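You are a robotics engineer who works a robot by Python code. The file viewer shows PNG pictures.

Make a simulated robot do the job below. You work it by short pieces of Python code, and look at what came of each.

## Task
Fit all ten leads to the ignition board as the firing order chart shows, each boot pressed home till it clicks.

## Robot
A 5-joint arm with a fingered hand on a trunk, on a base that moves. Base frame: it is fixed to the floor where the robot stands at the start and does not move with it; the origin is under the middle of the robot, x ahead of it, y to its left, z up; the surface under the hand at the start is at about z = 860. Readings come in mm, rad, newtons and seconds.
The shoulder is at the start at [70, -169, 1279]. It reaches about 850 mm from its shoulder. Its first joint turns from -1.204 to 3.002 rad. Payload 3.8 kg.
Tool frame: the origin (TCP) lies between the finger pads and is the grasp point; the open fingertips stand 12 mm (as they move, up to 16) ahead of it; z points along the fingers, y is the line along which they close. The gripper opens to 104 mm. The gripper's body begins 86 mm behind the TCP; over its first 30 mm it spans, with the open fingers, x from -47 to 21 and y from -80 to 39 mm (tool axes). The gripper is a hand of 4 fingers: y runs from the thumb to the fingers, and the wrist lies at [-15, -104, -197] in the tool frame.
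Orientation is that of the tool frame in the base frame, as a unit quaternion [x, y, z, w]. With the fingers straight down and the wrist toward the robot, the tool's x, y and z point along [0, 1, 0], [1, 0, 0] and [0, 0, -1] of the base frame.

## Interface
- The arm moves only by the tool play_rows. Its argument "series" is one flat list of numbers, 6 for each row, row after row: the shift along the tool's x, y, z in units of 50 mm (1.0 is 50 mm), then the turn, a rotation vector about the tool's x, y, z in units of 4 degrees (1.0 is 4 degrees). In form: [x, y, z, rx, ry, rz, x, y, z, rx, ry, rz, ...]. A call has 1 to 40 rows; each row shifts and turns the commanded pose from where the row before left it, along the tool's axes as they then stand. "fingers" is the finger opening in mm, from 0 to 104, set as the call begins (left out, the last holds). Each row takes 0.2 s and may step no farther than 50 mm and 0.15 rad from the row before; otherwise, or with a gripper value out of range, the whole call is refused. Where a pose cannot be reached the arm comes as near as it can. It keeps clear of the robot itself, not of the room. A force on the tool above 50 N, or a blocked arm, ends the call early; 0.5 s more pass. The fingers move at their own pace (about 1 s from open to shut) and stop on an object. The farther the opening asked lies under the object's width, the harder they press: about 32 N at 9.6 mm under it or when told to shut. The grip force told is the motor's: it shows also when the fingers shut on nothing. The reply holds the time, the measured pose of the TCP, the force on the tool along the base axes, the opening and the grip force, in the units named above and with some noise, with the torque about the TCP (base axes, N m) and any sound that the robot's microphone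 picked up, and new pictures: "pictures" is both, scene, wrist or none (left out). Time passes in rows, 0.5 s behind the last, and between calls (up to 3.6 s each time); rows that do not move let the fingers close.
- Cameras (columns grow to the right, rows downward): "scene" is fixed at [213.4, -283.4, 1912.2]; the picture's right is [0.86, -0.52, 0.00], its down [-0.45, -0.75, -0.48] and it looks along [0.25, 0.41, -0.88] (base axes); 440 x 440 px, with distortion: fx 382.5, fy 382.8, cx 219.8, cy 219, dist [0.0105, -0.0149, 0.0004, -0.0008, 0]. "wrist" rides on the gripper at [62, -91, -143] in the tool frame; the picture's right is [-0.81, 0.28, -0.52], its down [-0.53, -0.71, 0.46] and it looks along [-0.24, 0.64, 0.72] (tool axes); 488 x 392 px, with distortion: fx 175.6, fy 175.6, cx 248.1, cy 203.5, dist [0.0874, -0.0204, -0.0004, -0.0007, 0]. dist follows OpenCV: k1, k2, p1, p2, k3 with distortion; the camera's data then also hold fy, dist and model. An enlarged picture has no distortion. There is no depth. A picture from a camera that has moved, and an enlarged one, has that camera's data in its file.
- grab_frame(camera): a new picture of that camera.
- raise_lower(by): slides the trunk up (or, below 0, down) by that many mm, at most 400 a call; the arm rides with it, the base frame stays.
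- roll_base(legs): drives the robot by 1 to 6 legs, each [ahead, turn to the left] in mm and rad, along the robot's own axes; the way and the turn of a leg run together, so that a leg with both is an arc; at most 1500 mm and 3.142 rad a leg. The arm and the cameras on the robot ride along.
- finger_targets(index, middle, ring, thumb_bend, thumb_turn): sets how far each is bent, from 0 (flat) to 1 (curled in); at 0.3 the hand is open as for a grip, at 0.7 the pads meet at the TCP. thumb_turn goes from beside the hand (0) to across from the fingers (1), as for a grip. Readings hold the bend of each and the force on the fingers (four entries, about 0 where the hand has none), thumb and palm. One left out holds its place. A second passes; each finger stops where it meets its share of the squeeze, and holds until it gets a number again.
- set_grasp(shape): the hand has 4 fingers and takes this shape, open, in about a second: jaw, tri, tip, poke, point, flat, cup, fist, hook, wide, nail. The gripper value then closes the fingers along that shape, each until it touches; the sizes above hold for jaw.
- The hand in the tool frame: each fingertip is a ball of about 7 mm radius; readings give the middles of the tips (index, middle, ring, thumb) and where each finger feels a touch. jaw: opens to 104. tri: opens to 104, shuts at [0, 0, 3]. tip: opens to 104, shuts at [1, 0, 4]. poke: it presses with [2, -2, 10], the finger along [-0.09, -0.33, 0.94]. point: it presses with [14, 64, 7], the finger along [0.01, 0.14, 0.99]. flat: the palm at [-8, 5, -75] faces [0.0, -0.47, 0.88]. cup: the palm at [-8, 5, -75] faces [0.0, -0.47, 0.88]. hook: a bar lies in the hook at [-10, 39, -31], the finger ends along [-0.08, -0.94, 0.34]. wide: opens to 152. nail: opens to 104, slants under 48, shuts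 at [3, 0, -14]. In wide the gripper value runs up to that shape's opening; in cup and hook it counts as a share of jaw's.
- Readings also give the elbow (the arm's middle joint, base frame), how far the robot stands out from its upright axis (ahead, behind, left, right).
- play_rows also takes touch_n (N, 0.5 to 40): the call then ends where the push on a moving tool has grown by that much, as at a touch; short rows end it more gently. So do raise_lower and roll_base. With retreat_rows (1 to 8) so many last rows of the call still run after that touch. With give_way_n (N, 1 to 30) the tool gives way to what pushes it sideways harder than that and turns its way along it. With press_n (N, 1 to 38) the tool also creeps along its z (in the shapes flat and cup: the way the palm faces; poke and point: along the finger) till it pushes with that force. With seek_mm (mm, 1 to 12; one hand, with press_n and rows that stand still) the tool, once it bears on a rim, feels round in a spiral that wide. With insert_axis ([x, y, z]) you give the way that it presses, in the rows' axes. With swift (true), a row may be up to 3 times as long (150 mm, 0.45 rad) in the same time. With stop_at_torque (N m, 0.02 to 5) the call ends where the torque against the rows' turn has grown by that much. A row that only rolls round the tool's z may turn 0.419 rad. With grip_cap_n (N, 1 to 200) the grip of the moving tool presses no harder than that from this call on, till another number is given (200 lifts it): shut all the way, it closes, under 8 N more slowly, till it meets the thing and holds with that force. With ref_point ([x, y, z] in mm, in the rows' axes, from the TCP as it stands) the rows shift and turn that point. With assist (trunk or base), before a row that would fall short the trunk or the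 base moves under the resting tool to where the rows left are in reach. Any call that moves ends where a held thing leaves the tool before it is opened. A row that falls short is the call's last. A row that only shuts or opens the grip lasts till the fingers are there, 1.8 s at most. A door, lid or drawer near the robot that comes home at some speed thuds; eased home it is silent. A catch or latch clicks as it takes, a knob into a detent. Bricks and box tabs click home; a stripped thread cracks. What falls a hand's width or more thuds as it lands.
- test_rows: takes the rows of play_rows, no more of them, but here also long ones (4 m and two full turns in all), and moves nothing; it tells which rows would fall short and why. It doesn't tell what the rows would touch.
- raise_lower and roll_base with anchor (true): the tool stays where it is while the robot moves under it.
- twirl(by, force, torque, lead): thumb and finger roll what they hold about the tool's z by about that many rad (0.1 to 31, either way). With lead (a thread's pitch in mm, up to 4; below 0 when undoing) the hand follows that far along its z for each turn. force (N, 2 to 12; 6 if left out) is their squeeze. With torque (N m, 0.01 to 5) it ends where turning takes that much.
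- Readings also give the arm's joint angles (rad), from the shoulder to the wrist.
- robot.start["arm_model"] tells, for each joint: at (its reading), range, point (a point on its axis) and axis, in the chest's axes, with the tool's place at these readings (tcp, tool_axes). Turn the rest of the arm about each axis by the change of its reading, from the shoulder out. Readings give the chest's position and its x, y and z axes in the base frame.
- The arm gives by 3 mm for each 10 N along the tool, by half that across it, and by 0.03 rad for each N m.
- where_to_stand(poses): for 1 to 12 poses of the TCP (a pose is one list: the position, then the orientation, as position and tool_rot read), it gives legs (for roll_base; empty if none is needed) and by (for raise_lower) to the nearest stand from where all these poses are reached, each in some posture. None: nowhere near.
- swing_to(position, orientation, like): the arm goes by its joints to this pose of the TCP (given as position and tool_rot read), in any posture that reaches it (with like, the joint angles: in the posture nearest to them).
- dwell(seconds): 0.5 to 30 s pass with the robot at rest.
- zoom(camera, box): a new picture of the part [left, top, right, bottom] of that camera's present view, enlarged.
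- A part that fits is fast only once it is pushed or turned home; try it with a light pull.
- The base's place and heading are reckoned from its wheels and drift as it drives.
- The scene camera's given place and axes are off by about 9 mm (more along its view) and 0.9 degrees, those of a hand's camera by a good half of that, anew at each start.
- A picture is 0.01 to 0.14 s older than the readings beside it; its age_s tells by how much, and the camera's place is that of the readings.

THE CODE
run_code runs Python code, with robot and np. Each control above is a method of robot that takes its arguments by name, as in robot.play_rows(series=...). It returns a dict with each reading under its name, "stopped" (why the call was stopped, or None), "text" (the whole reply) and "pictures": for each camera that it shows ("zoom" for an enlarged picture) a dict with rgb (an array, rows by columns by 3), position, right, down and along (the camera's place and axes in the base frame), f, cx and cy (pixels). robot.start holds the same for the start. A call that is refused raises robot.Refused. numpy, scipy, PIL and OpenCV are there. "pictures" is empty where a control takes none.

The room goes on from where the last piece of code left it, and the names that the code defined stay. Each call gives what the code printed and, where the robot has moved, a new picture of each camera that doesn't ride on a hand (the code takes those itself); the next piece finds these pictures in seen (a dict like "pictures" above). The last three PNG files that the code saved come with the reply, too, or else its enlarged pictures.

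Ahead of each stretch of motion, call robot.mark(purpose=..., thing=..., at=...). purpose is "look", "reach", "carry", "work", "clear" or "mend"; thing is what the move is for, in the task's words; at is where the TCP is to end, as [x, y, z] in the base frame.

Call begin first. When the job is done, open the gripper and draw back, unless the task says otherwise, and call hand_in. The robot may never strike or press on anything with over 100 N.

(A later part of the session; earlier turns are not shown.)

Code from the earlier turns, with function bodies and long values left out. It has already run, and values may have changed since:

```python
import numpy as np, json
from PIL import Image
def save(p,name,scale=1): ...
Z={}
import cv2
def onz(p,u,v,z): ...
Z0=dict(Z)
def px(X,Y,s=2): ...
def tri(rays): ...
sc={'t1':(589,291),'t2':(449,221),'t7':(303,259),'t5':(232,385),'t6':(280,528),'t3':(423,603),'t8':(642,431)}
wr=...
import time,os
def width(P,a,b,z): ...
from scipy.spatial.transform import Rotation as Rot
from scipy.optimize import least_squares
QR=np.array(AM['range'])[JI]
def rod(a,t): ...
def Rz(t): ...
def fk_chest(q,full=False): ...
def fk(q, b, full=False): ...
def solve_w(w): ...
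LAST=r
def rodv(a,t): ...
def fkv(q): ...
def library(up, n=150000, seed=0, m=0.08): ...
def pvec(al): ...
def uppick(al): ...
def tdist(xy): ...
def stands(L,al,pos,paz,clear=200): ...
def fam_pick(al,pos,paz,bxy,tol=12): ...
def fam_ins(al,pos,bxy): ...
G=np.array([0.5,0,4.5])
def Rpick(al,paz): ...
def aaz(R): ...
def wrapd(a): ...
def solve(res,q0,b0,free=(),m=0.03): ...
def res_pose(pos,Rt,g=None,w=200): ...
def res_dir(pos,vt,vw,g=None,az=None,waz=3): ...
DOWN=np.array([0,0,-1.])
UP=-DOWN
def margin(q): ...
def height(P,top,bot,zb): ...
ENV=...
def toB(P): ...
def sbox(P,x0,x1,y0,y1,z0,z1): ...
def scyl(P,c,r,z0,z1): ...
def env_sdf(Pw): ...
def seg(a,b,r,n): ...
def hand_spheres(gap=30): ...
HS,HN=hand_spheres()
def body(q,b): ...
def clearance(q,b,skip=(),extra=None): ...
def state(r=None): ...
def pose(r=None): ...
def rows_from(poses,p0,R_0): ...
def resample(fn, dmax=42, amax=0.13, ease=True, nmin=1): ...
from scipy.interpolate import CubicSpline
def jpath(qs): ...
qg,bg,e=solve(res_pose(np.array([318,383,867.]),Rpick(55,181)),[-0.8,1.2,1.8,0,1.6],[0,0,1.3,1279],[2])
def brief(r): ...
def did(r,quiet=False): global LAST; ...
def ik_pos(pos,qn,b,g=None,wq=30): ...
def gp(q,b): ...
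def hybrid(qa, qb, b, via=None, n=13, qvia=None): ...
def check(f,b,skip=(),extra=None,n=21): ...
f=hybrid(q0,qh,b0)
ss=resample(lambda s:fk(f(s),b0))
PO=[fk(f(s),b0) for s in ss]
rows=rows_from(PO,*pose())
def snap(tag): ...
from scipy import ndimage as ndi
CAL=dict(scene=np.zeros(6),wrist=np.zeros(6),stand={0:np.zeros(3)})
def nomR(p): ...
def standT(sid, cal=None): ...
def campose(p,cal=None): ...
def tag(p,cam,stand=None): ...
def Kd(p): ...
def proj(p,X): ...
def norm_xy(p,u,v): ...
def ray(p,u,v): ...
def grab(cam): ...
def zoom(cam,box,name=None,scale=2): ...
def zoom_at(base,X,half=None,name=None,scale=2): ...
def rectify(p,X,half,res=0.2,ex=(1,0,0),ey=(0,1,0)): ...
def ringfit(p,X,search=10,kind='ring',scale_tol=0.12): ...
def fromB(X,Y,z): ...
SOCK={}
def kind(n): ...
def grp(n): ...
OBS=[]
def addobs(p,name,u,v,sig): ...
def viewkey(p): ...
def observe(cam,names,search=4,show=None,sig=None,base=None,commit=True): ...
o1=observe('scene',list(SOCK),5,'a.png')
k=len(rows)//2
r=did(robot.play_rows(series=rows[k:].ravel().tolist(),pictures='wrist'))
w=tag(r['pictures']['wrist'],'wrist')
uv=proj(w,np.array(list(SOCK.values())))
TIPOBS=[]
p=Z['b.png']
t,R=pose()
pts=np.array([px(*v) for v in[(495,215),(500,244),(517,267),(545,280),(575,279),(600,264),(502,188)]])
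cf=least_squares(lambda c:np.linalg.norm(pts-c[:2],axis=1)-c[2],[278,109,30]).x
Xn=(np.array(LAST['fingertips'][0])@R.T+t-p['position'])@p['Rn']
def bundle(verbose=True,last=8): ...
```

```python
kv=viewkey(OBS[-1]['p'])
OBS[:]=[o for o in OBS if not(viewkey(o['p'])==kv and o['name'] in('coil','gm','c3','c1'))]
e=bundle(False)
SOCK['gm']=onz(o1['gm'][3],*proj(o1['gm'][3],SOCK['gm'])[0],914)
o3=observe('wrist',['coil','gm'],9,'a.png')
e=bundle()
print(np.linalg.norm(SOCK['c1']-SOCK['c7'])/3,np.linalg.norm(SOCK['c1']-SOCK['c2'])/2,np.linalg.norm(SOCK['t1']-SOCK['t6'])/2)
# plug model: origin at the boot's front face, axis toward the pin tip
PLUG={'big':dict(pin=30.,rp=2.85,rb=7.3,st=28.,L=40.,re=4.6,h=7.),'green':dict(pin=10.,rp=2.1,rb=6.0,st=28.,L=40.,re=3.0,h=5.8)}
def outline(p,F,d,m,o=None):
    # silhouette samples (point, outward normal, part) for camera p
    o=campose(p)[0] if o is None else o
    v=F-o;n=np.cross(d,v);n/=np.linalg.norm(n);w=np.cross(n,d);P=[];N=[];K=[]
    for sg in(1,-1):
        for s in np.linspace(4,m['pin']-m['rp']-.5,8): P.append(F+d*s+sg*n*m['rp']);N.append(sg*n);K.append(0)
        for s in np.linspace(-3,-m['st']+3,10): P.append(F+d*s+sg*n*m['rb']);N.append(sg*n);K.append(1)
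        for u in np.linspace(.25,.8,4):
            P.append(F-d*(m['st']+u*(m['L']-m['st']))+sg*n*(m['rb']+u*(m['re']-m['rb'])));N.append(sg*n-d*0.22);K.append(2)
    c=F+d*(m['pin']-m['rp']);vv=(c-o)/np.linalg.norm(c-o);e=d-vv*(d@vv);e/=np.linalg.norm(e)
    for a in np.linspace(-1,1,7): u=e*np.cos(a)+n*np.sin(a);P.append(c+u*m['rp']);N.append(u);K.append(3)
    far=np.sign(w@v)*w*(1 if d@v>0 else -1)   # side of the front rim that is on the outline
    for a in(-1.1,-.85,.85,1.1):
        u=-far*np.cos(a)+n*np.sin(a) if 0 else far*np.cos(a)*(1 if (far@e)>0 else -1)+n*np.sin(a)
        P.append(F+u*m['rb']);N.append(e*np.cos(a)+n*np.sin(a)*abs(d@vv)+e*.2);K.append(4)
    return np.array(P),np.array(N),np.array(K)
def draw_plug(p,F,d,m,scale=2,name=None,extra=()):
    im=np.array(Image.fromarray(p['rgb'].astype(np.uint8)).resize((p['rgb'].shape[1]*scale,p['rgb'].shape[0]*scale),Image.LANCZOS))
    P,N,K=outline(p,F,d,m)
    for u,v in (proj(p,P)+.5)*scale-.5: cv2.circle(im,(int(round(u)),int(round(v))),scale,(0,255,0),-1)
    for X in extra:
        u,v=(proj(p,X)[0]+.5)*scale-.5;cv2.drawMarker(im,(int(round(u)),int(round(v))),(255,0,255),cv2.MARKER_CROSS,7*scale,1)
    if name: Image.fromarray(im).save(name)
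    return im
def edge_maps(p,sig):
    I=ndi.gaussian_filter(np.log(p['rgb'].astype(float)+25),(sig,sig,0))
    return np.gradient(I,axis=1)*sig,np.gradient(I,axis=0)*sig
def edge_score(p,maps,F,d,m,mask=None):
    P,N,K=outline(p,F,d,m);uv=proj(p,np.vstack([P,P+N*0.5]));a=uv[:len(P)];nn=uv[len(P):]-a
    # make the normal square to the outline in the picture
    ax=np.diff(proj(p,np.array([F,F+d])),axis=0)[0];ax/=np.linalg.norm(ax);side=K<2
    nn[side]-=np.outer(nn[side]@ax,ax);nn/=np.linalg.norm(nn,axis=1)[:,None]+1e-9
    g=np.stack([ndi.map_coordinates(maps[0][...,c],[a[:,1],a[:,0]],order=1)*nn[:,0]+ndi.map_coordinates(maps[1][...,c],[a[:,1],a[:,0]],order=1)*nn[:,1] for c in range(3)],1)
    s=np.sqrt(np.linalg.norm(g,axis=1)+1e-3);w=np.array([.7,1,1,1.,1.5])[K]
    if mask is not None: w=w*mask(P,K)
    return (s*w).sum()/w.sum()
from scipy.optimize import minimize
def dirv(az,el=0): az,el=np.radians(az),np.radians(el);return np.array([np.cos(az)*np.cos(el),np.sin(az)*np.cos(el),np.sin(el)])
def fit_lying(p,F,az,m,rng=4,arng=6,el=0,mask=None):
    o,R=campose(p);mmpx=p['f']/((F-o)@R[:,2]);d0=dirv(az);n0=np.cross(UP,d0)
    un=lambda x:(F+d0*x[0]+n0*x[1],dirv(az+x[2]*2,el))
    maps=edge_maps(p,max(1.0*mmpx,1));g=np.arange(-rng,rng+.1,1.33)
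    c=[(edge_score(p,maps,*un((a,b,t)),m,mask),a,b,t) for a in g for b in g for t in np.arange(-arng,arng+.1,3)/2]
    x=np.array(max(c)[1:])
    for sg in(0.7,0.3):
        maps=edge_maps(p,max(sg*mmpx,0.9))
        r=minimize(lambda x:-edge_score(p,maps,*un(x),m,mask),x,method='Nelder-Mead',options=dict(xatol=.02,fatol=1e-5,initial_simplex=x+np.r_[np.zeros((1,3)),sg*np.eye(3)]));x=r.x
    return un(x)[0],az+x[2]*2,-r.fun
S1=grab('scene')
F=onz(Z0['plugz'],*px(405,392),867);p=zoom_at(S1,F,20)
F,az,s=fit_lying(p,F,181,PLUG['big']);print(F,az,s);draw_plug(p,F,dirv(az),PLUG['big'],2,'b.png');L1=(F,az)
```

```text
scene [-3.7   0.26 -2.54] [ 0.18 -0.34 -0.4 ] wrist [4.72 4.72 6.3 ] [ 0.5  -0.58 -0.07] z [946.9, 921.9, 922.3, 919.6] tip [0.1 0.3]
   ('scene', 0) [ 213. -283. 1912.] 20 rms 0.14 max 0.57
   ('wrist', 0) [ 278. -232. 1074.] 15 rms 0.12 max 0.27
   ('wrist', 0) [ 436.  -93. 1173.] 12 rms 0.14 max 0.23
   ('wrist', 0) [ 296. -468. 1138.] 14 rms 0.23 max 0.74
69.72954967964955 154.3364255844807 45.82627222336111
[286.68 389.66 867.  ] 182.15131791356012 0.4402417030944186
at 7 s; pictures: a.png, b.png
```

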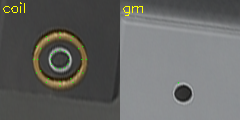

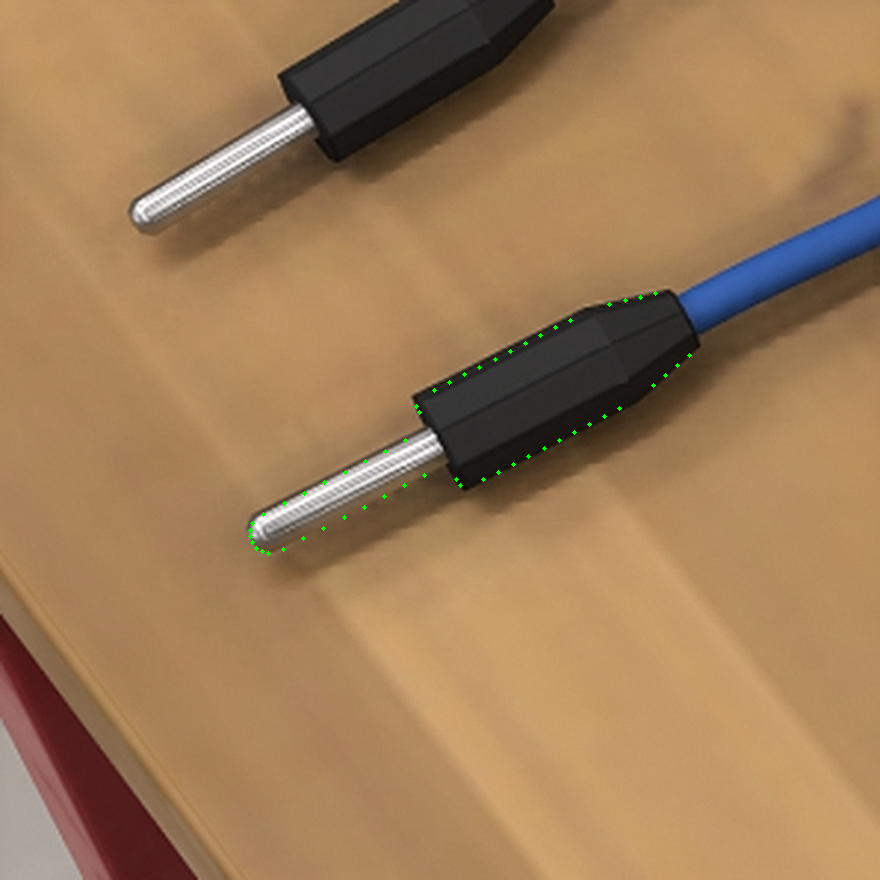

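```python
def upd_env():
    ENV['bo']=np.mean([SOCK['c'+n][:2] for n in'12345678'],axis=0);v=SOCK['c7']+SOCK['c8']-SOCK['c1']-SOCK['c2'];ENV['ba']=np.arctan2(v[1],v[0])
    ENV.update(bank=SOCK['c1'][2],cap=SOCK['tc'][2],coil=SOCK['coil'][2],mod=SOCK['gm'][2]);ENV['capc']=toB(SOCK['tc'])[0,:2]
upd_env();print(ENV)
F,az=L1;az=181.3;gpos=F-21*dirv(az)
q,b=state()
qg,bg,e=solve(res_pose(gpos,Rpick(55,az)),qg,[b[0],b[1],1.6,b[3]],[2]);print(qg,np.degrees(bg[2]),e,clearance(qg,bg,('tip',)))
print(min(clearance(q,[0,0,h,1279]) for h in np.linspace(0,bg[2],25)))
robot.mark(purpose='reach',thing='first blue lead, near boot',at=gpos.round(0).tolist())
r=did(robot.roll_base(legs=[[0,float(bg[2]-b[2])]]));print(r['robot x, y, heading'],r['pictures']['scene']['position'])
STAND=1;CAL['stand'][1]=np.zeros(3)
w=grab('wrist');save(w,'a.png',2)
```

```text
{'bo': array([469.97, -23.65]), 'ba': np.float64(0.12889279507981738), 'table': 860.0, 'plate': 877.0, 'bank': np.float64(921.9294132600343), 'cap': np.float64(946.8631144389947), 'coil': np.float64(922.2548813734464), 'mod': np.float64(919.6349577946074), 'capc': array([39.81,  0.12])}
[-0.86  1.46  1.84  0.17  1.9 ] 94.90196071136396 1.0771259316973639e-07 (7.1, 'curl', 'table')
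(60.0, 'curl', 'cap')
t12 pos[ 321.8  385.3 1021.6] q[-0.69  1.64  1.52  1.14  2.  ] base(-0.0 0.7 93.91deg z1279.0) F[-0.5, -0.2, -0.5] gap36.8 ff0.0 | STOP: None 
[-1.7, 2.5, 1.634] [ 213.4 -283.4 1912.2]
at 12 s; pictures: scene, a.png
```

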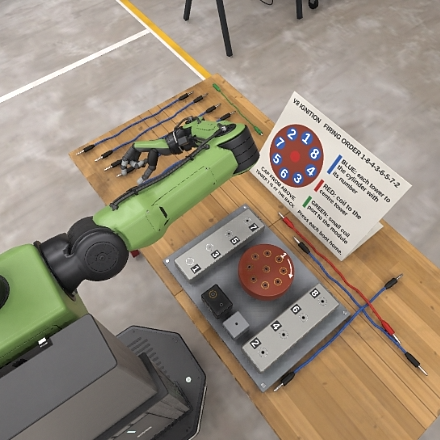

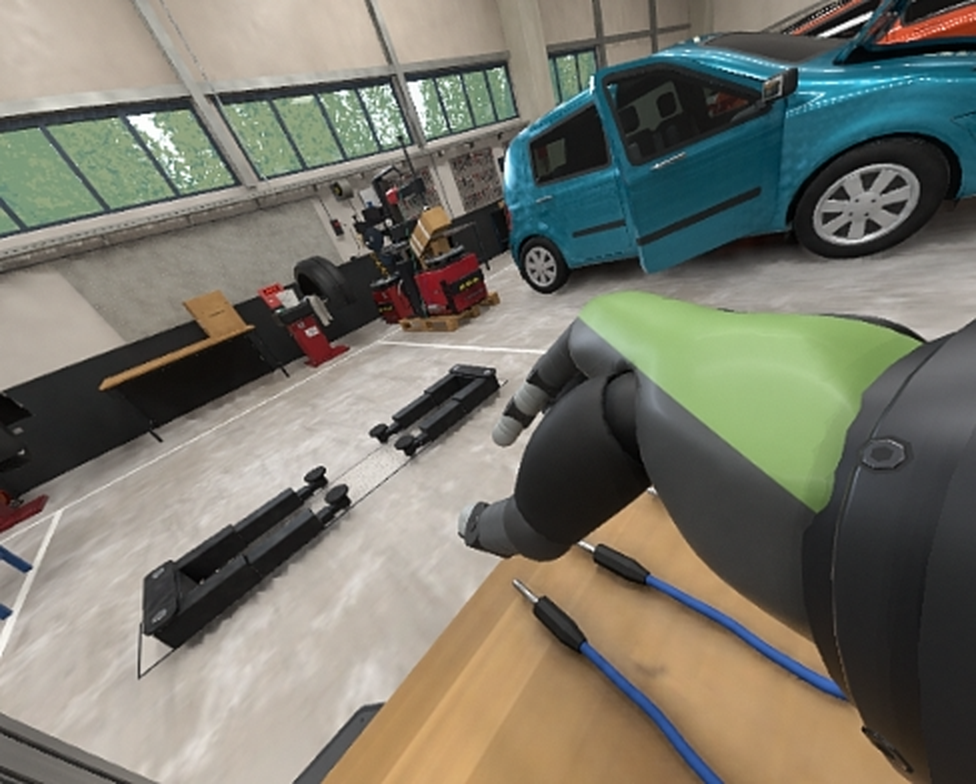

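```python
BIG=PLUG['big']
F=onz(w,*px(539,602),867);p=zoom_at(w,F-5*dirv(181),48)
Fw,azw,s=fit_lying(p,F,181,BIG);print(Fw,azw,s,'scene',L1);draw_plug(p,Fw,dirv(azw),BIG,2,'a.png');PV=[(p,Fw,azw)]
def ik_tilt(pos,al,qn,b,g=None):
    q,_,e=solve(res_dir(np.array(pos,float),uppick(al),UP,g),qn,b);return q,e
CMD=PO[-1]
def cmd_after_base(CMD,b_old,b_new):
    B=Rz(b_new[2]-b_old[2]);o=np.array([b_old[0],b_old[1],b_old[3]]);n=np.array([b_new[0],b_new[1],b_new[3]])
    return B@(CMD[0]-o)+n,B@CMD[1]
CMD=cmd_after_base(CMD,b,state()[1]);print(CMD[0]-pose()[0],np.degrees(Rot.from_matrix(CMD[1].T@pose()[1]).as_rotvec()))
def run_path(f,b,fingers=None,dmax=42,amax=0.13,nmin=1,dry=False,off=None,tail=0,**kw):
    global CMD
    ss=resample(lambda s:fk(f(s),b),dmax,amax,nmin=nmin);PO=[fk(f(s),b) for s in ss]
    if off is not None: PO=[(t+off,R) for t,R in PO]
    return run_poses(PO+[PO[-1]]*tail,fingers,dry,**kw)
def run_poses(PO,fingers=None,dry=False,**kw):
    global CMD
    rows=rows_from(PO,*CMD)
    if dry: print(len(rows),robot.test_rows(series=rows.ravel().tolist())['text'][:300]);return
    if fingers is not None: kw['fingers']=fingers
    r=did(robot.play_rows(series=rows.ravel().tolist(),**kw))
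    t,R=pose();dr=np.degrees(Rot.from_matrix(PO[-1][1].T@R).as_rotvec())
    print('   rows',len(rows),'err',t-PO[-1][0],dr)
    CMD=PO[-1] if (r['stopped'] is None and 'press_n' not in kw) else (t,R)
    return r
q,b=state();gpos=Fw-21*dirv(azw)
qp,e=ik_tilt(gpos+[0,0,40],55,qg,b);qf,e2=ik_tilt(gpos,55,qg,b)
pf=fk(qf,b)[1]@pvec(55);print(e,e2,'final pin az',np.degrees(np.arctan2(pf[1],pf[0])))
f=hybrid(q,qp,b);print(check(f,b))
r=run_path(f,b)
w=grab('wrist');p=zoom_at(w,Fw-5*dirv(181),60)
Fw2,azw2,s=fit_lying(p,Fw,azw,BIG,rng=6);print(Fw2,azw2,s);draw_plug(p,Fw2,dirv(azw2),BIG,2,'b.png');PV.append((p,Fw2,azw2))
```

```text
[292.64 388.1  867.  ] 180.89167668143878 0.41615596141523176 scene (array([286.68, 389.66, 867.  ]), np.float64(182.15131791356012))
[-1.05  0.7   0.51] [ 0.05 -0.04 -0.11]
2.338957685027659e-06 3.7154384742569735e-07 final pin az 178.38814080697935
(((40.0, 'tip', 'table'), np.float64(1.0)), np.float64(0.28))
t13 pos[316.6 390.3 910.7] q[-0.87  1.69  1.72  0.52  1.85] base(0.1 0.5 93.85deg z1279.0) F[-0.1, -0.7, -0.3] gap36.8 ff0.1 | STOP: None ["joints allow a turn about the tool's z of: [0.0, 0.0]"]
   rows 5 err [0.16 0.82 0.3 ] [-0.25  0.08 -0.23]
[293.54 387.59 867.  ] 182.63594614787078 0.3536540753146837
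at 13 s; pictures: scene, a.png, b.png
```

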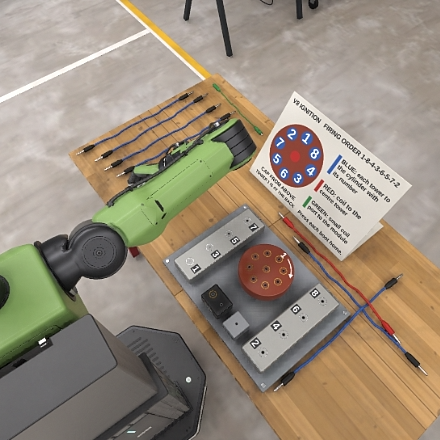

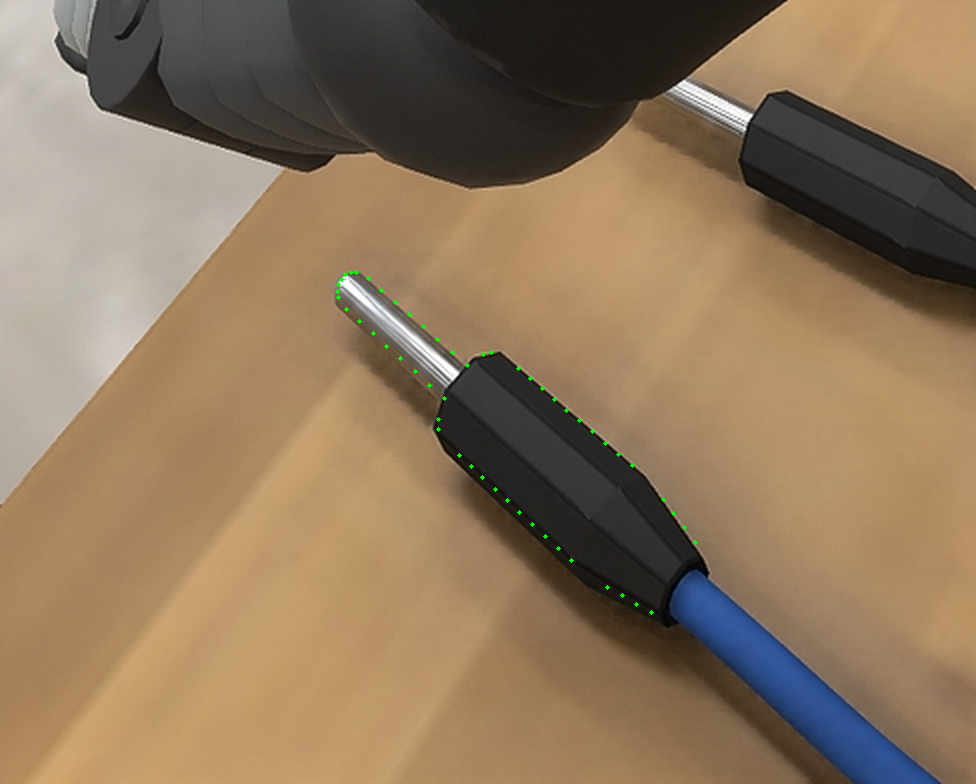

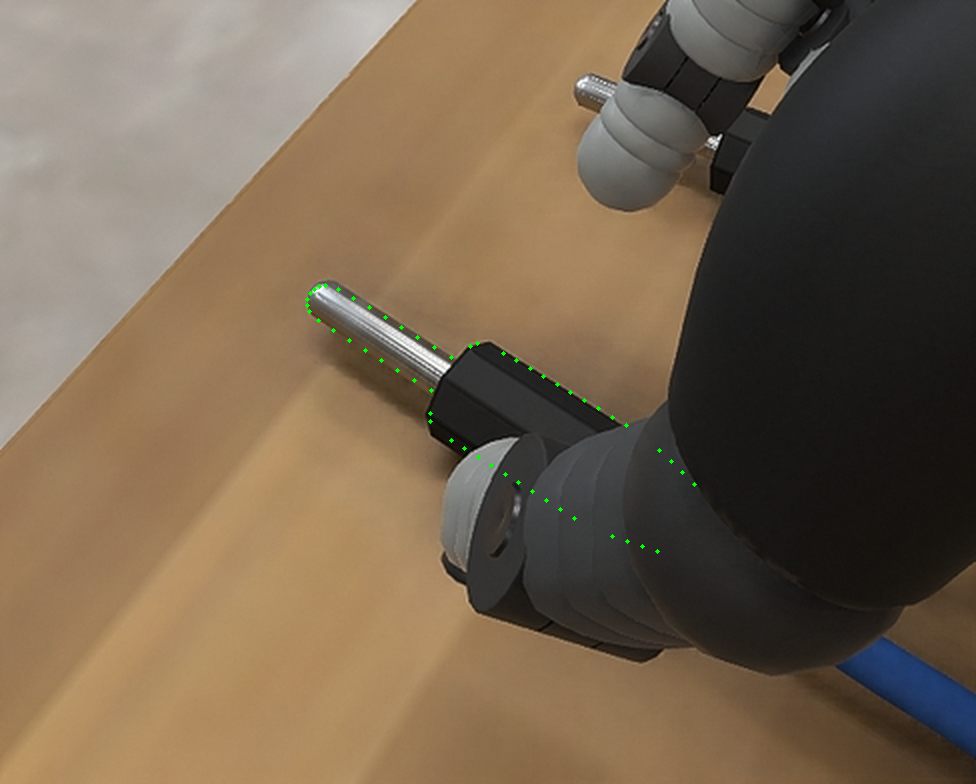

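```python
BIG.update(rb=7.6,rp=2.9,st=28.5,L=41,re=4.8)
Fw=np.array([293.2,387.9,867]);azw=181.0;gpos=Fw-21*dirv(azw)
q,b=state()
# FK model against the reading
def fk_off():
    q,b=state();t,R=fk(q,b);tm,Rm=pose();return tm-t,np.degrees(Rot.from_matrix(R.T@Rm).as_rotvec())
print(fk_off())
hs=[33,25,17,10,6,4.5,3,2,1,0,-1,-2,-3,-4]
PO=[];qq=q
for h in hs:
    qq,e=ik_tilt(gpos+[0,0,h],55,qq,b);PO.append(fk(qq,b))
r=run_poses(PO,touch_n=2.0)
t,R=pose();print(r['text']);print('pinch',t+R@G,'tips',np.array(r['fingertips'])@R.T+t)
p=zoom('wrist',[185,185,305,281],'a.png',2)
```

```text
(array([-0.44,  1.43, -0.24]), array([-0.04,  0.01,  0.07]))
t16 pos[317.7 387.7 872.1] q[-0.85  1.46  1.84  0.16  1.92] base(-0.0 0.4 93.85deg z1279.0) F[0.2, -0.2, 0.4] gap37.1 ff0.0 | STOP: stopped in row 9: the force on the tool changed by as much as was asked; the commanded pose now lies on the row's line, as far along as the tool got ['touch: [-, -, -, [-5.6, -27.6, 10.4]]', "joints allow a turn about the tool's z of: [0.0, 0.0]", "stopped in row 9: the force on the tool changed by as much as was asked; the commanded pose now lies on the row's line, as far along as the tool got"]
   rows 14 err [ 0.52 -0.33  5.7 ] [ 2.16  0.28 -3.4 ]
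time_s: 15.7
position: [317.7, 387.7, 872.1]
tool_rot: [0.004, 0.953, 0.003, -0.303]
wrist_force: [0.2, -0.2, 0.4]
moment: [-0.02, 0.02, 0.01]
finger_gap: 37.1
finger_force: 0.0
shape: tip
bend: [0.56, 0.93, 0.95, 0.56, 1.0]
finger forces: [0.0, 0.1, 0.0, 0.0, 0.5, 0.0]
fingertips: [[-0.1, 25.6, 3.5], [-9.6, -3.7, -47.5], [-24.8, -7.3, -55.3], [0.4, -25.2, 2.5]]
touch: [-, -, -, [-5.6, -27.6, 10.4]]
joint angles: [-0.848, 1.463, 0.0, 1.836, 0.0, 0.164, 1.915]
elbow: [503.1, 100.3, 1233.4]
joints allow a turn about the tool's z of: [0.0, 0.0]
trunk travel left (down, up): [-731.0, 209.0]
robot x, y, heading: [-1.7, 2.5, 1.634]
stands out: [415.0, 272.0, 309.0, 570.0]
chest position: [-0.0, 0.4, 1279.0]
chest axes: [[-0.0672, 0.9977, 0.0001], [-0.9977, -0.0672, 0.0003], [0.0003, -0.0001, 1.0]]
stopped in row 9: the force on the tool changed by as much as was asked; the commanded pose now lies on the row's line, as far along as the tool got
pinch [314.69 387.74 868.72] tips [[316.   413.33 869.27]
 [352.93 383.56 905.32]
 [369.81 379.81 902.9 ]
 [315.69 362.52 870.21]]
at 16 s; pictures: scene, a.png
```

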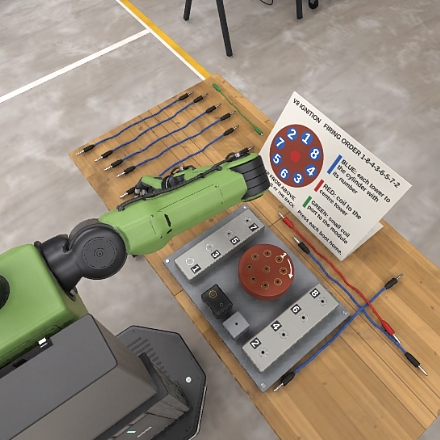

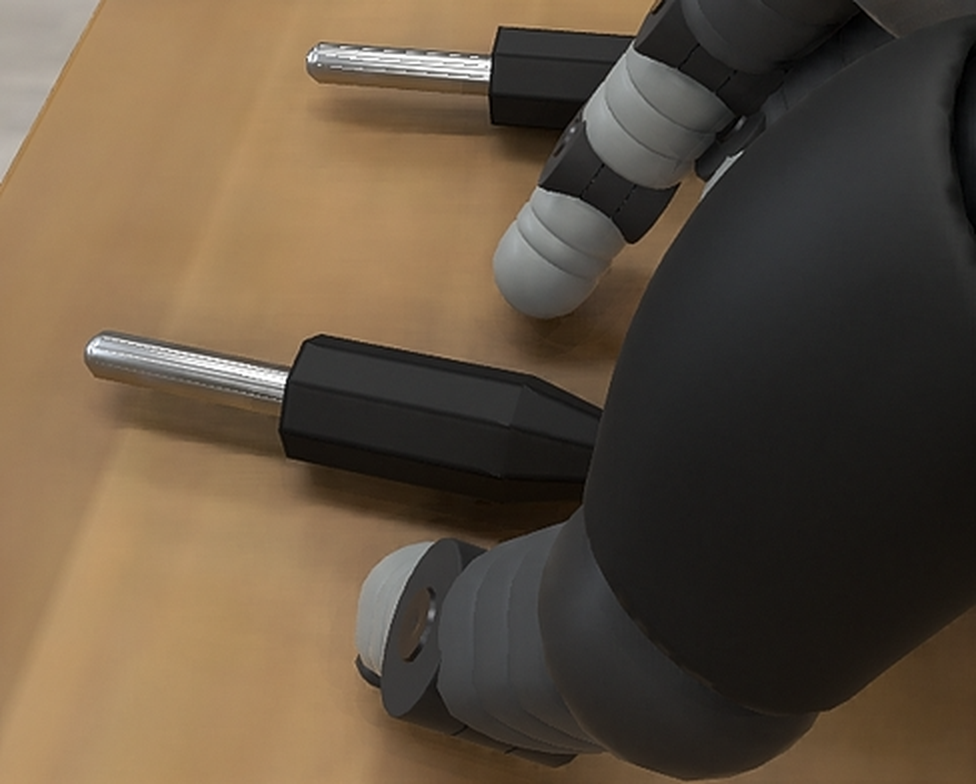

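```python
robot.mark(purpose='work',thing='first blue lead, near boot',at=np.round(pose()[0]).tolist())
r=did(robot.play_rows(series=[0]*6,fingers=0,grip_cap_n=14))
t,R=pose();print(r['finger forces'],r['fingertips'],r['bend']);print('pinch',t+R@G,'tips',np.array(r['fingertips'])[[0,3]]@R.T+t)
p=zoom('wrist',[185,185,305,281],'a.png',2)
```

```text
t17 pos[317.2 388.2 872.2] q[-0.85  1.46  1.84  0.16  1.91] base(-0.0 0.6 93.85deg z1279.0) F[-0.1, 0.3, 0.2] gap15.3 ff14.4 | STOP: None ['mean force: [0.02, 0.15, 0.37]', 'touch: [[1.0, 7.8, 3.6], -, -, [-0.5, -7.8, 3.0]]', "joints allow a turn about the tool's z of: [0.0, 0.0]"]
[10.2, 0.1, 0.0, 0.0, 10.4, 0.1] [[0.4, 11.6, 3.0], [-8.9, -3.6, -49.1], [-24.7, -7.2, -58.1], [1.0, -12.9, 2.3]] [0.67, 0.94, 0.96, 0.64, 1.0]
pinch [314.2  388.25 868.81] tips [[315.26 399.83 870.04]
 [314.93 375.33 870.83]]
at 17 s; pictures: scene, a.png
```

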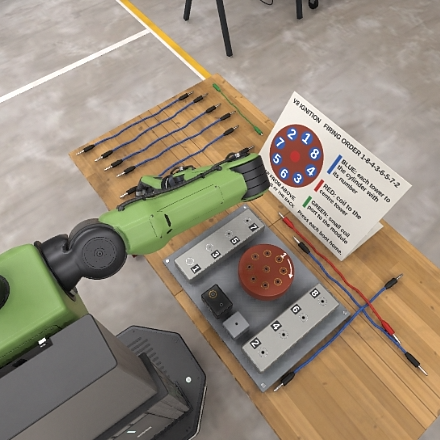

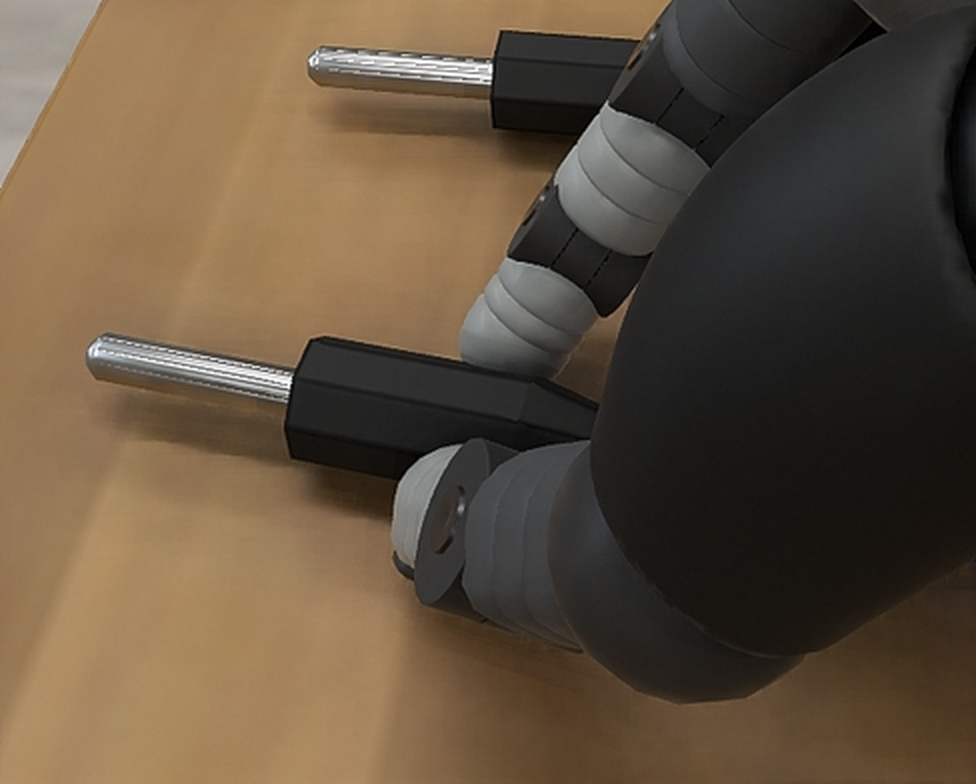

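```python
G=np.array([0.5,0,3.2])
def hand_fit(p,Ft,dt,m,mask=None,free_y=True,rng=3,r=None):
    # plug's front face and axis in the tool frame from a wrist picture
    t,R=pose(r);B,o=standT(p['stand']);t=B@t+o;R=B@R
    e1=np.cross([0,1,0],dt);e1/=np.linalg.norm(e1);e2=np.cross(dt,e1);piv=Ft-21*dt
    def un(x):
        d=dt+e1*x[2]/30+e2*(x[3]/30 if len(x)>3 else 0);d/=np.linalg.norm(d)
        return piv+dt*x[0]+e1*x[1]+21*d,d
    W=lambda F,d:(R@F+t,R@d)
    mmpx=p['f']/185;maps=edge_maps(p,1.0*mmpx);g=np.arange(-rng,rng+.1,1.5)
    c=[(edge_score(p,maps,*W(*un((a,b_,u))),m,mask),a,b_,u) for a in g for b_ in g for u in np.arange(-3*rng,3*rng+.1,1.5)]
    x=np.array(max(c)[1:])
    for sg in(0.7,0.3):
        maps=edge_maps(p,max(sg*mmpx,0.9))
        rr=minimize(lambda x:-edge_score(p,maps,*W(*un(x)),m,mask),x,method='Nelder-Mead',options=dict(xatol=.02,fatol=1e-5,initial_simplex=x+np.r_[np.zeros((1,3)),sg*np.eye(3)]));x=rr.x
    F,d=un(x);return F,d,-rr.fun,W(F,d)
p=Z['a.png'];F0,a0,s=fit_lying(p,Fw,181,BIG);t,R=pose();Ft=R.T@(F0-t);dt=R.T@dirv(a0);print(F0,a0,Ft,dt,np.degrees(np.arctan2(dt[0],dt[2])))
q,b=state()
tgt=SOCK['t2']+[0,0,30+21+45]
qi,bi,e=solve(res_dir(tgt,pvec(55),DOWN,az=60),[-0.6,1.3,2.2,-0.2,-0.1],[b[0],b[1],.55,b[3]],[2]);print(qi,np.degrees(bi[2]),e,gp(qi,b))
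g0=gp(q,b);g1=gp(qi,b)
f=hybrid(q,qi,b,via=[g0+[3,0,35]]);print(check(f,b,('tip',)))
for s in np.linspace(0,1,11):
    t,R=fk(f(s),b);print(round(s,1),(t+R@G).round(0),R@pvec(55),(t+R@(G+51*pvec(55)))[2].round(0),f(s))
```

```text
[292.69 387.53 867.  ] 181.94783290242634 [17.04 -0.94 18.36] [ 0.82 -0.04  0.58] 54.84546384128195
[-0.5   1.64  2.37 -0.35  0.23] 30.936904471120936 2.7804872022280453e-06 [ 229.27  486.92 1042.86]
(((9.7, 'curl', 'table'), np.float64(0.0)), np.float64(-0.04))
0.0 [315. 389. 871.] [-1.    0.01  0.  ] 871.0 [-0.85  1.46  1.84  0.16  1.91]
0.1 [317. 389. 894.] [-0.96 -0.27 -0.03] 892.0 [-0.85  1.58  1.75  0.42  1.78]
0.2 [318. 389. 915.] [-0.89 -0.45 -0.06] 912.0 [-0.83  1.62  1.69  0.61  1.65]
0.3 [313. 395. 930.] [-0.81 -0.56 -0.15] 922.0 [-0.8   1.65  1.69  0.67  1.51]
0.4 [320. 386. 965.] [-0.7  -0.7  -0.15] 958.0 [-0.76  1.66  1.59  0.97  1.39]
0.5 [304. 412. 965.] [-0.38 -0.19 -0.91] 919.0 [-0.78  1.82  2.48 -1.01  1.16]
0.6 [292. 429. 977.] [-0.41 -0.19 -0.9 ] 931.0 [-0.73  1.84  2.46 -0.93  1.17]
0.7 [281. 439. 997.] [-0.38 -0.17 -0.91] 951.0 [-0.68  1.86  2.49 -0.93  1.15]
0.8 [ 265.  453. 1016.] [-0.4  -0.17 -0.9 ] 970.0 [-0.63  1.91  2.48 -0.85  1.19]
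0.9 [ 250.  466. 1030.] [-0.06 -0.12 -0.99] 979.0 [-0.55  1.73  2.47 -0.66  0.51]
1.0 [ 229.  487. 1043.] [-0.  0. -1.] 992.0 [-0.5   1.64  2.37 -0.35  0.23]
at 17 s; pictures: none, as the robot has not moved
```

```python
HSA=np.array(HS);HNA=np.array(HN)
def bodyv(Q,b,extra=None):
    t,R,pts,ax=fkv(Q);B=Rz(b[2]);o=np.array([b[0],b[1],b[3]])
    t=t@B.T+o;R=B@R;pts=pts@B.T+o;n=ax[:,3]@B.T
    H=HSA if extra is None else np.vstack([HSA,extra])
    c=np.einsum('nij,kj->nki',R,H[:,:3])+t[:,None]
    S_,E_,W_=pts[:,1],pts[:,2],pts[:,3]
    arm=np.stack([S_*.5+E_*.5,E_+n*20,E_-n*20,E_*.75+W_*.25,E_*.5+W_*.5,E_*.25+W_*.75,W_+n*14,W_-n*14,W_+n*52],1)
    return np.concatenate([c,arm],1),np.r_[H[:,3],62,58,58,46,46,46,42,42,16],t,R
def to_room(P):
    B,o=standT(STAND);return P@B.T+o
def to_odo(P):
    B,o=standT(STAND);return (np.array(P)-o)@B
def plug_spheres(F,d,m=None):
    m=m or BIG;return np.array([np.r_[F+d*(m['pin']-3),3],np.r_[F+d*m['pin']/2,3],np.r_[F-d*5,7.5]])
def plan(qa,qb,b,lift=0,drop=0,via=None,extra=None,clr=25,N=15,wpos=0.05,dirs=(UP,UP),qvia=None):
    # smooth joint path; leaves along dirs[0] for 'lift' mm, arrives against dirs[1] from 'drop' mm
    ta,Ra=fk(qa,b);tb,Rb=fk(qb,b);ga,gb=ta+Ra@G,tb+Rb@G
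    P=[ga]+([ga+lift*np.array(dirs[0])] if lift else [])+[np.array(v,float) for v in(via or[])]+([gb+drop*np.array(dirs[1])] if drop else [])+[gb]
    P=np.array(P);sl=np.linalg.norm(np.diff(P,axis=0),axis=1)+1e-6;w=sl.copy()
    tot=sl.sum()+60*np.linalg.norm(qb-qa)
    mid=slice(1 if lift else 0,-1 if drop else None);w[mid]*=1+60*np.linalg.norm(qb-qa)/w[mid].sum()
    if lift: w[0]*=2.5
    if drop: w[-1]*=2.5
    d=np.r_[0,np.cumsum(w)]/w.sum();S=np.linspace(0,1,N);ref=np.c_[[np.interp(S,d,P[:,i]) for i in range(3)]].T
    kA=np.clip(1-(S-d[1])/0.12,0,1)**2 if lift else np.zeros(N);kB=np.clip(1-(d[-2]-S)/0.12,0,1)**2 if drop else np.zeros(N)
    ua,ub=Ra.T@UP,Rb.T@UP
    jn=jpath([qa]+list(qvia or[])+[qb]);Q0_=np.array([jn(s) for s in S])
    def clearv(Q):
        c,rad,t,R=bodyv(Q,b,extra);sd=np.min(list(env_sdf(to_room(c.reshape(-1,3))).values()),axis=0).reshape(c.shape[:2])-rad
        return sd,t,R
    sd0=clearv(np.array([qa,qb]))[0]
    need=np.minimum(clr,np.minimum(sd0[0][None]+S[:,None]*150,sd0[1][None]+(1-S[:,None])*150))
    def f(x):
        Q=np.vstack([qa,x.reshape(-1,5),qb]);sd,t,R=clearv(Q);g=t+R@G
        acc=np.diff(Q,2,axis=0)*120;vel=np.diff(Q,axis=0)[1:]*25
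        wp=(wpos+0.8*np.maximum(kA,kB))[:,None]
        r=np.c_[acc,vel,np.diff(g,2,axis=0)*.25,((g-ref)*wp)[1:-1],((R@ua-UP)*kA[:,None]*40)[1:-1],((R@ub-UP)*kB[:,None]*120)[1:-1],np.sqrt((np.maximum(need-sd,0)**2).sum(1)+1e-6)[1:-1]*1.0]
        return r.ravel()
    m=len(f(Q0_[1:-1].ravel()))//(N-2);sp=np.kron(np.abs(np.subtract.outer(np.arange(N-2),np.arange(N-2)))<=1,np.ones((m,5)))
    lo=np.tile(QR[:,0]+.04,N-2);hi=np.tile(QR[:,1]-.04,N-2)
    r=least_squares(f,np.clip(Q0_[1:-1].ravel(),lo+1e-4,hi-1e-4),bounds=(lo,hi),jac_sparsity=sp,max_nfev=60,tr_options=dict(atol=1e-10,btol=1e-10))
    return CubicSpline(S,np.vstack([qa,r.x.reshape(-1,5),qb]),bc_type='natural')
def clearance(q,b,skip=(),extra=None):
    s,nm=body(q,b)
    if extra is not None:
        t,R=fk(q,b);s=np.vstack([s,np.c_[extra[:,:3]@R.T+t,extra[:,3]]]);nm=nm+['plug']*len(extra)
    o=env_sdf(to_room(s[:,:3]));keep=np.array([n not in skip for n in nm]);best=(1e9,)
    for k,v in o.items():
        d=np.where(keep,v-s[:,3],1e9);i=d.argmin()
        if d[i]<best[0]: best=(round(float(d[i]),1),nm[i],k)
    return best
def showpath(f,b,d=None,extra=None,n=9):
    for s in np.linspace(0,1,n):
        t,R=fk(f(s),b);print('%.2f'%s,(t+R@G).round(0),'' if d is None else R@d,f(s),clearance(f(s),b,(),extra))
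t0=time.time();EX=plug_spheres(Ft,dt)
f=plan(q,qi,b,lift=25,extra=EX);print(time.time()-t0);showpath(f,b,dt,EX,11);run_path(f,b,dry=True)
```

```text
0.33118104934692383
0.00 [315. 389. 871.] [-1.   -0.04  0.  ] [-0.85  1.46  1.84  0.16  1.91] (0.5, 'plug', 'table')
0.10 [313. 391. 886.] [-0.98 -0.21 -0.02] [-0.85  1.54  1.8   0.3   1.84] (15.2, 'plug', 'table')
0.20 [309. 395. 900.] [-0.93 -0.35 -0.08] [-0.84  1.6   1.79  0.39  1.74] (28.3, 'plug', 'table')
0.30 [300. 405. 914.] [-0.87 -0.46 -0.18] [-0.81  1.64  1.81  0.4   1.61] (39.1, 'plug', 'table')
0.40 [289. 419. 927.] [-0.79 -0.53 -0.32] [-0.77  1.67  1.86  0.37  1.45] (46.1, 'plug', 'table')
0.50 [276. 434. 942.] [-0.69 -0.55 -0.48] [-0.72  1.68  1.92  0.3   1.27] (52.7, 'plug', 'table')
0.60 [264. 449. 957.] [-0.57 -0.51 -0.64] [-0.68  1.69  2.    0.2   1.08] (60.5, 'plug', 'table')
0.70 [252. 463. 975.] [-0.44 -0.43 -0.79] [-0.63  1.68  2.09  0.08  0.87] (71.2, 'plug', 'table')
0.80 [243. 474. 995.] [-0.29 -0.3  -0.91] [-0.58  1.67  2.18 -0.06  0.66] (86.0, 'plug', 'table')
0.90 [ 235.  482. 1017.] [-0.13 -0.16 -0.98] [-0.54  1.66  2.27 -0.2   0.45] (105.7, 'plug', 'table')
1.00 [ 229.  487. 1043.] [ 0.04 -0.   -1.  ] [-0.5   1.64  2.37 -0.35  0.23] (130.6, 'plug', 'table')
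18 every row is in reach
fingertips at the last pose, as now bent (base frame): [[216.0, 489.0, 1043.0], [226.0, 450.0, 1081.0], [229.0, 452.0, 1099.0], [241.0, 484.0, 1043.0]]
at 17 s; pictures: scene
```

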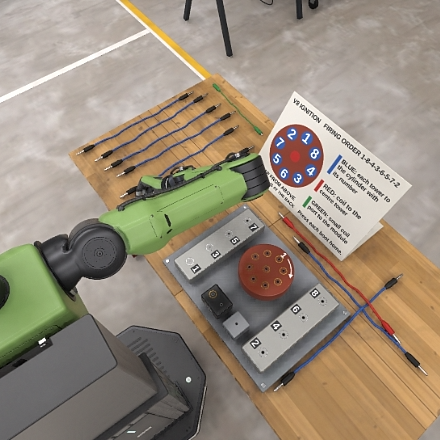

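```python
def ik_near(pos,qn,b,wq=60):
    def f(q):
        t,R=fk(q,b);return np.r_[t+R@G-pos,wq*(q-qn)]
    return least_squares(f,np.clip(qn,QR[:,0]+.061,QR[:,1]-.061),bounds=(QR[:,0]+.06,QR[:,1]-.06),max_nfev=40).x
qc=ik_near(np.array([335,395,1045.]),0.25*q+0.75*qi,b,40);print(qc,gp(qc,b),fk(qc,b)[1]@dt)
f=plan(q,qc,b,lift=30,extra=EX);showpath(f,b,dt,EX,6)
robot.mark(purpose='carry',thing='first blue lead to tower 2',at=(SOCK['t2']+[0,0,24]).round(0).tolist())
r=run_path(f,b,dmax=25,amax=0.11,grip_cap_n=22)
print(r['finger forces'],r['fingertips'])
p=zoom('wrist',[170,170,320,290]);F1,d1,s,Wd=hand_fit(p,Ft,dt,BIG,mask=lambda P,K:(K!=2)*1.);print(F1,d1,np.degrees(np.arctan2(d1[0],d1[2])),s);draw_plug(p,*Wd,BIG,2,'a.png')
zoom('scene',[60,50,280,270],'b.png',2)
```

```text
[-0.64  1.69  2.45 -1.07  0.62] [ 344.68  448.35 1004.39] [ 0.03 -0.16 -0.99]
0.00 [315. 389. 871.] [-1.   -0.04  0.  ] [-0.85  1.46  1.84  0.16  1.91] (0.5, 'plug', 'table')
0.20 [313. 391. 895.] [-0.95 -0.3  -0.03] [-0.86  1.61  1.77  0.38  1.83] (24.2, 'plug', 'table')
0.40 [309. 415. 906.] [-0.87 -0.42 -0.25] [-0.82  1.69  1.84  0.27  1.63] (27.6, 'plug', 'table')
0.60 [307. 449. 920.] [-0.7 -0.4 -0.6] [-0.76  1.72  2.01 -0.08  1.34] (25.1, 'plug', 'table')
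0.80 [320. 464. 950.] [-0.38 -0.27 -0.88] [-0.7   1.71  2.22 -0.55  0.99] (42.0, 'plug', 'table')
1.00 [ 345.  448. 1004.] [ 0.03 -0.16 -0.99] [-0.64  1.69  2.45 -1.07  0.62] (92.6, 'plug', 'table')
t22 pos[ 344.1  448.8 1007.8] q[-0.65  1.72  2.45 -1.07  0.65] base(-0.0 0.6 93.85deg z1279.0) F[0.4, 0.4, -0.7] gap12.2 ff21.8 | STOP: None ['touch: [[0.2, 8.3, 5.2], -, -, [0.0, -6.9, 4.4]]', "joints allow a turn about the tool's z of: [0.0, 0.0]"]
   rows 19 err [1.24 1.62 1.  ] [ 0.11  0.01 -0.21]
[17.4, 0.0, 0.0, 0.0, 16.7, 0.0] [[0.3, 10.2, 3.0], [-9.2, -1.7, -59.0], [-25.1, -3.5, -66.0], [1.0, -11.1, 2.2]]
[22.7  -1.02 13.59] [ 0.97 -0.04  0.23] 76.93578285172903 0.4953492578677333
at 23 s; pictures: scene, a.png, b.png
```

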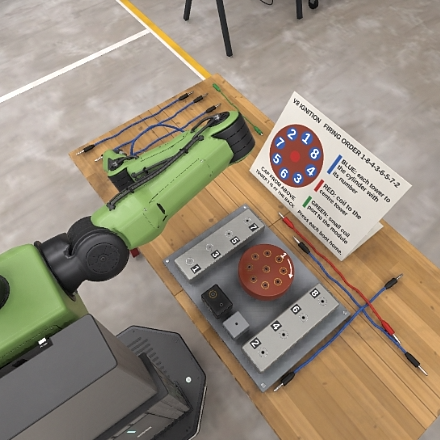

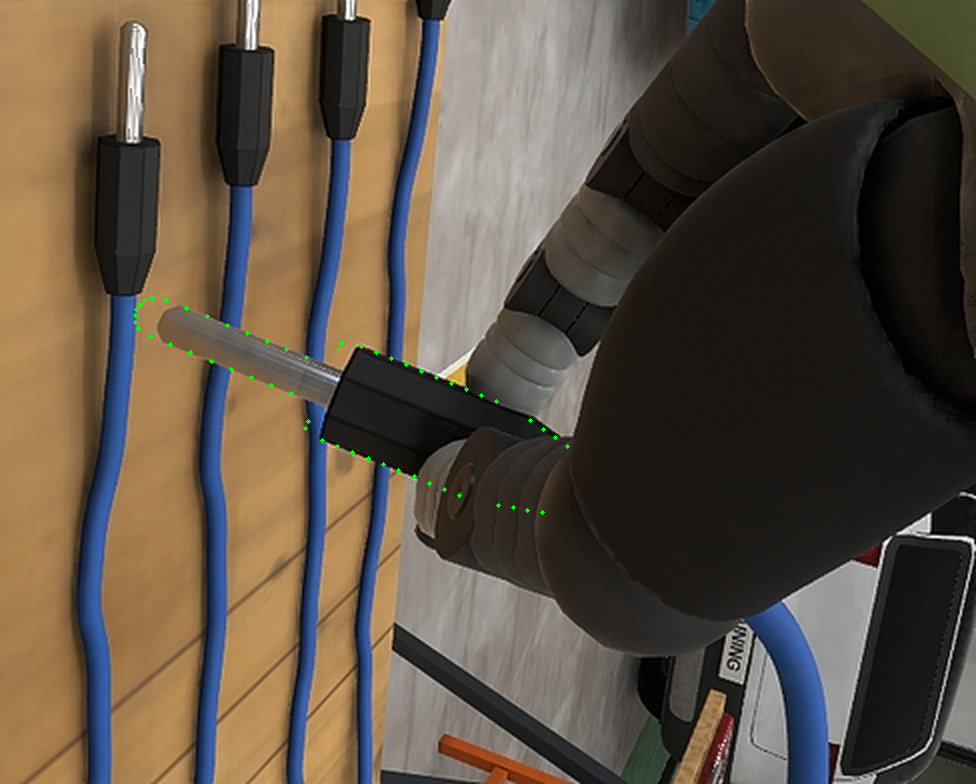

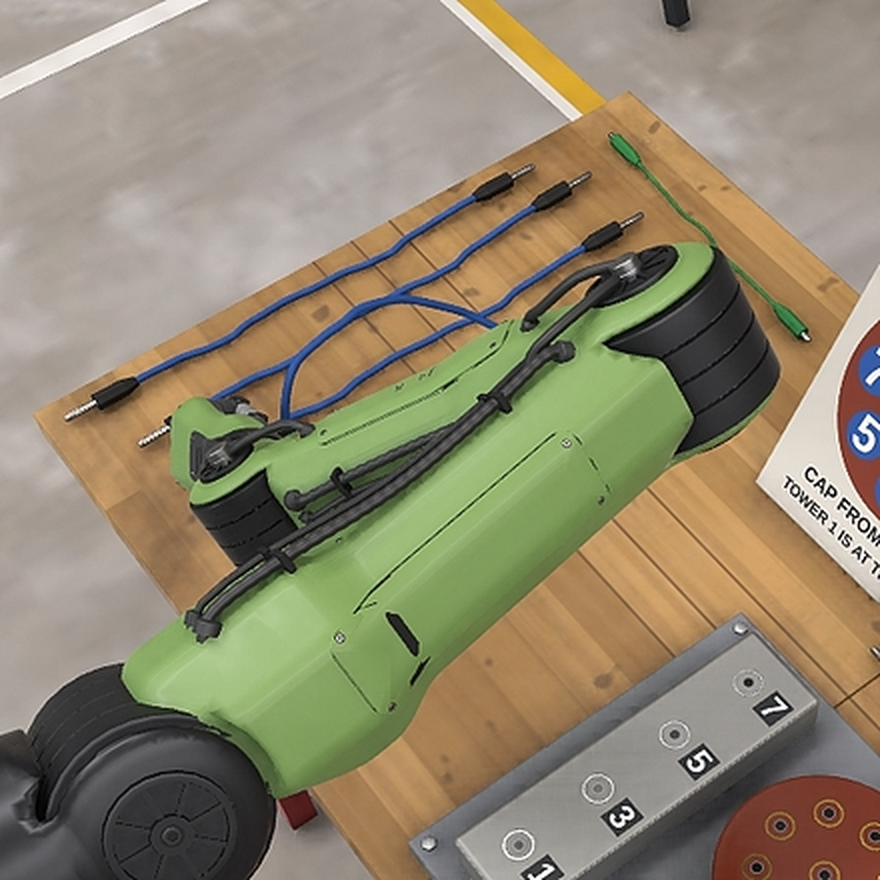

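```python
def face_guess(al,s=21,y=-0.8):
    d=pvec(al);return G+np.array([0,y,0])+s*d+np.cross(d,[0,1,0])*0,d
p0=p
r=did(robot.dwell(seconds=1.5));print(r['moment'],r['text'].split('\n')[-3:])
p=zoom('wrist',[170,170,320,290]);
for P_ in(p0,p):
    F1,d1,s,Wd=hand_fit(P_,F1-d1*2.5 if P_ is p0 else F1,d1,BIG,mask=lambda P,K:(K!=2)*1.);print(F1,d1,np.degrees(np.arctan2(d1[0],d1[2])),s)
draw_plug(p,*Wd,BIG,2,'a.png')
w=grab('wrist');save(w,'b.png',2)
zoom('scene',[100,100,200,200],'c.png',2)
```

```text
t24 pos[ 344.1  448.7 1007.6] q[-0.65  1.72  2.45 -1.07  0.65] base(-0.0 0.6 93.85deg z1279.0) F[-0.4, -0.5, -1.0] gap12.1 ff21.7 | STOP: None ['mean force: [0.1, 0.07, -0.19]', 'touch: [[0.7, 7.5, 5.6], -, -, [-0.1, -7.0, 3.6]]']
[-0.02, 0.01, 0.01] ['stands out: [449.0, 272.0, 309.0, 578.0]', 'chest position: [-0.0, 0.6, 1279.0]', 'chest axes: [[-0.0672, 0.9977, 0.0], [-0.9977, -0.0672, 0.0003], [0.0003, 0.0, 1.0]]']
[22.52 -1.01 13.32] [ 0.97 -0.04  0.22] 77.11381420823479 0.49624052404198205
[25.02 -1.11 13.7 ] [ 0.97 -0.04  0.23] 76.56420861548814 0.4874541983003772
at 24 s; pictures: scene, a.png, b.png, c.png
```

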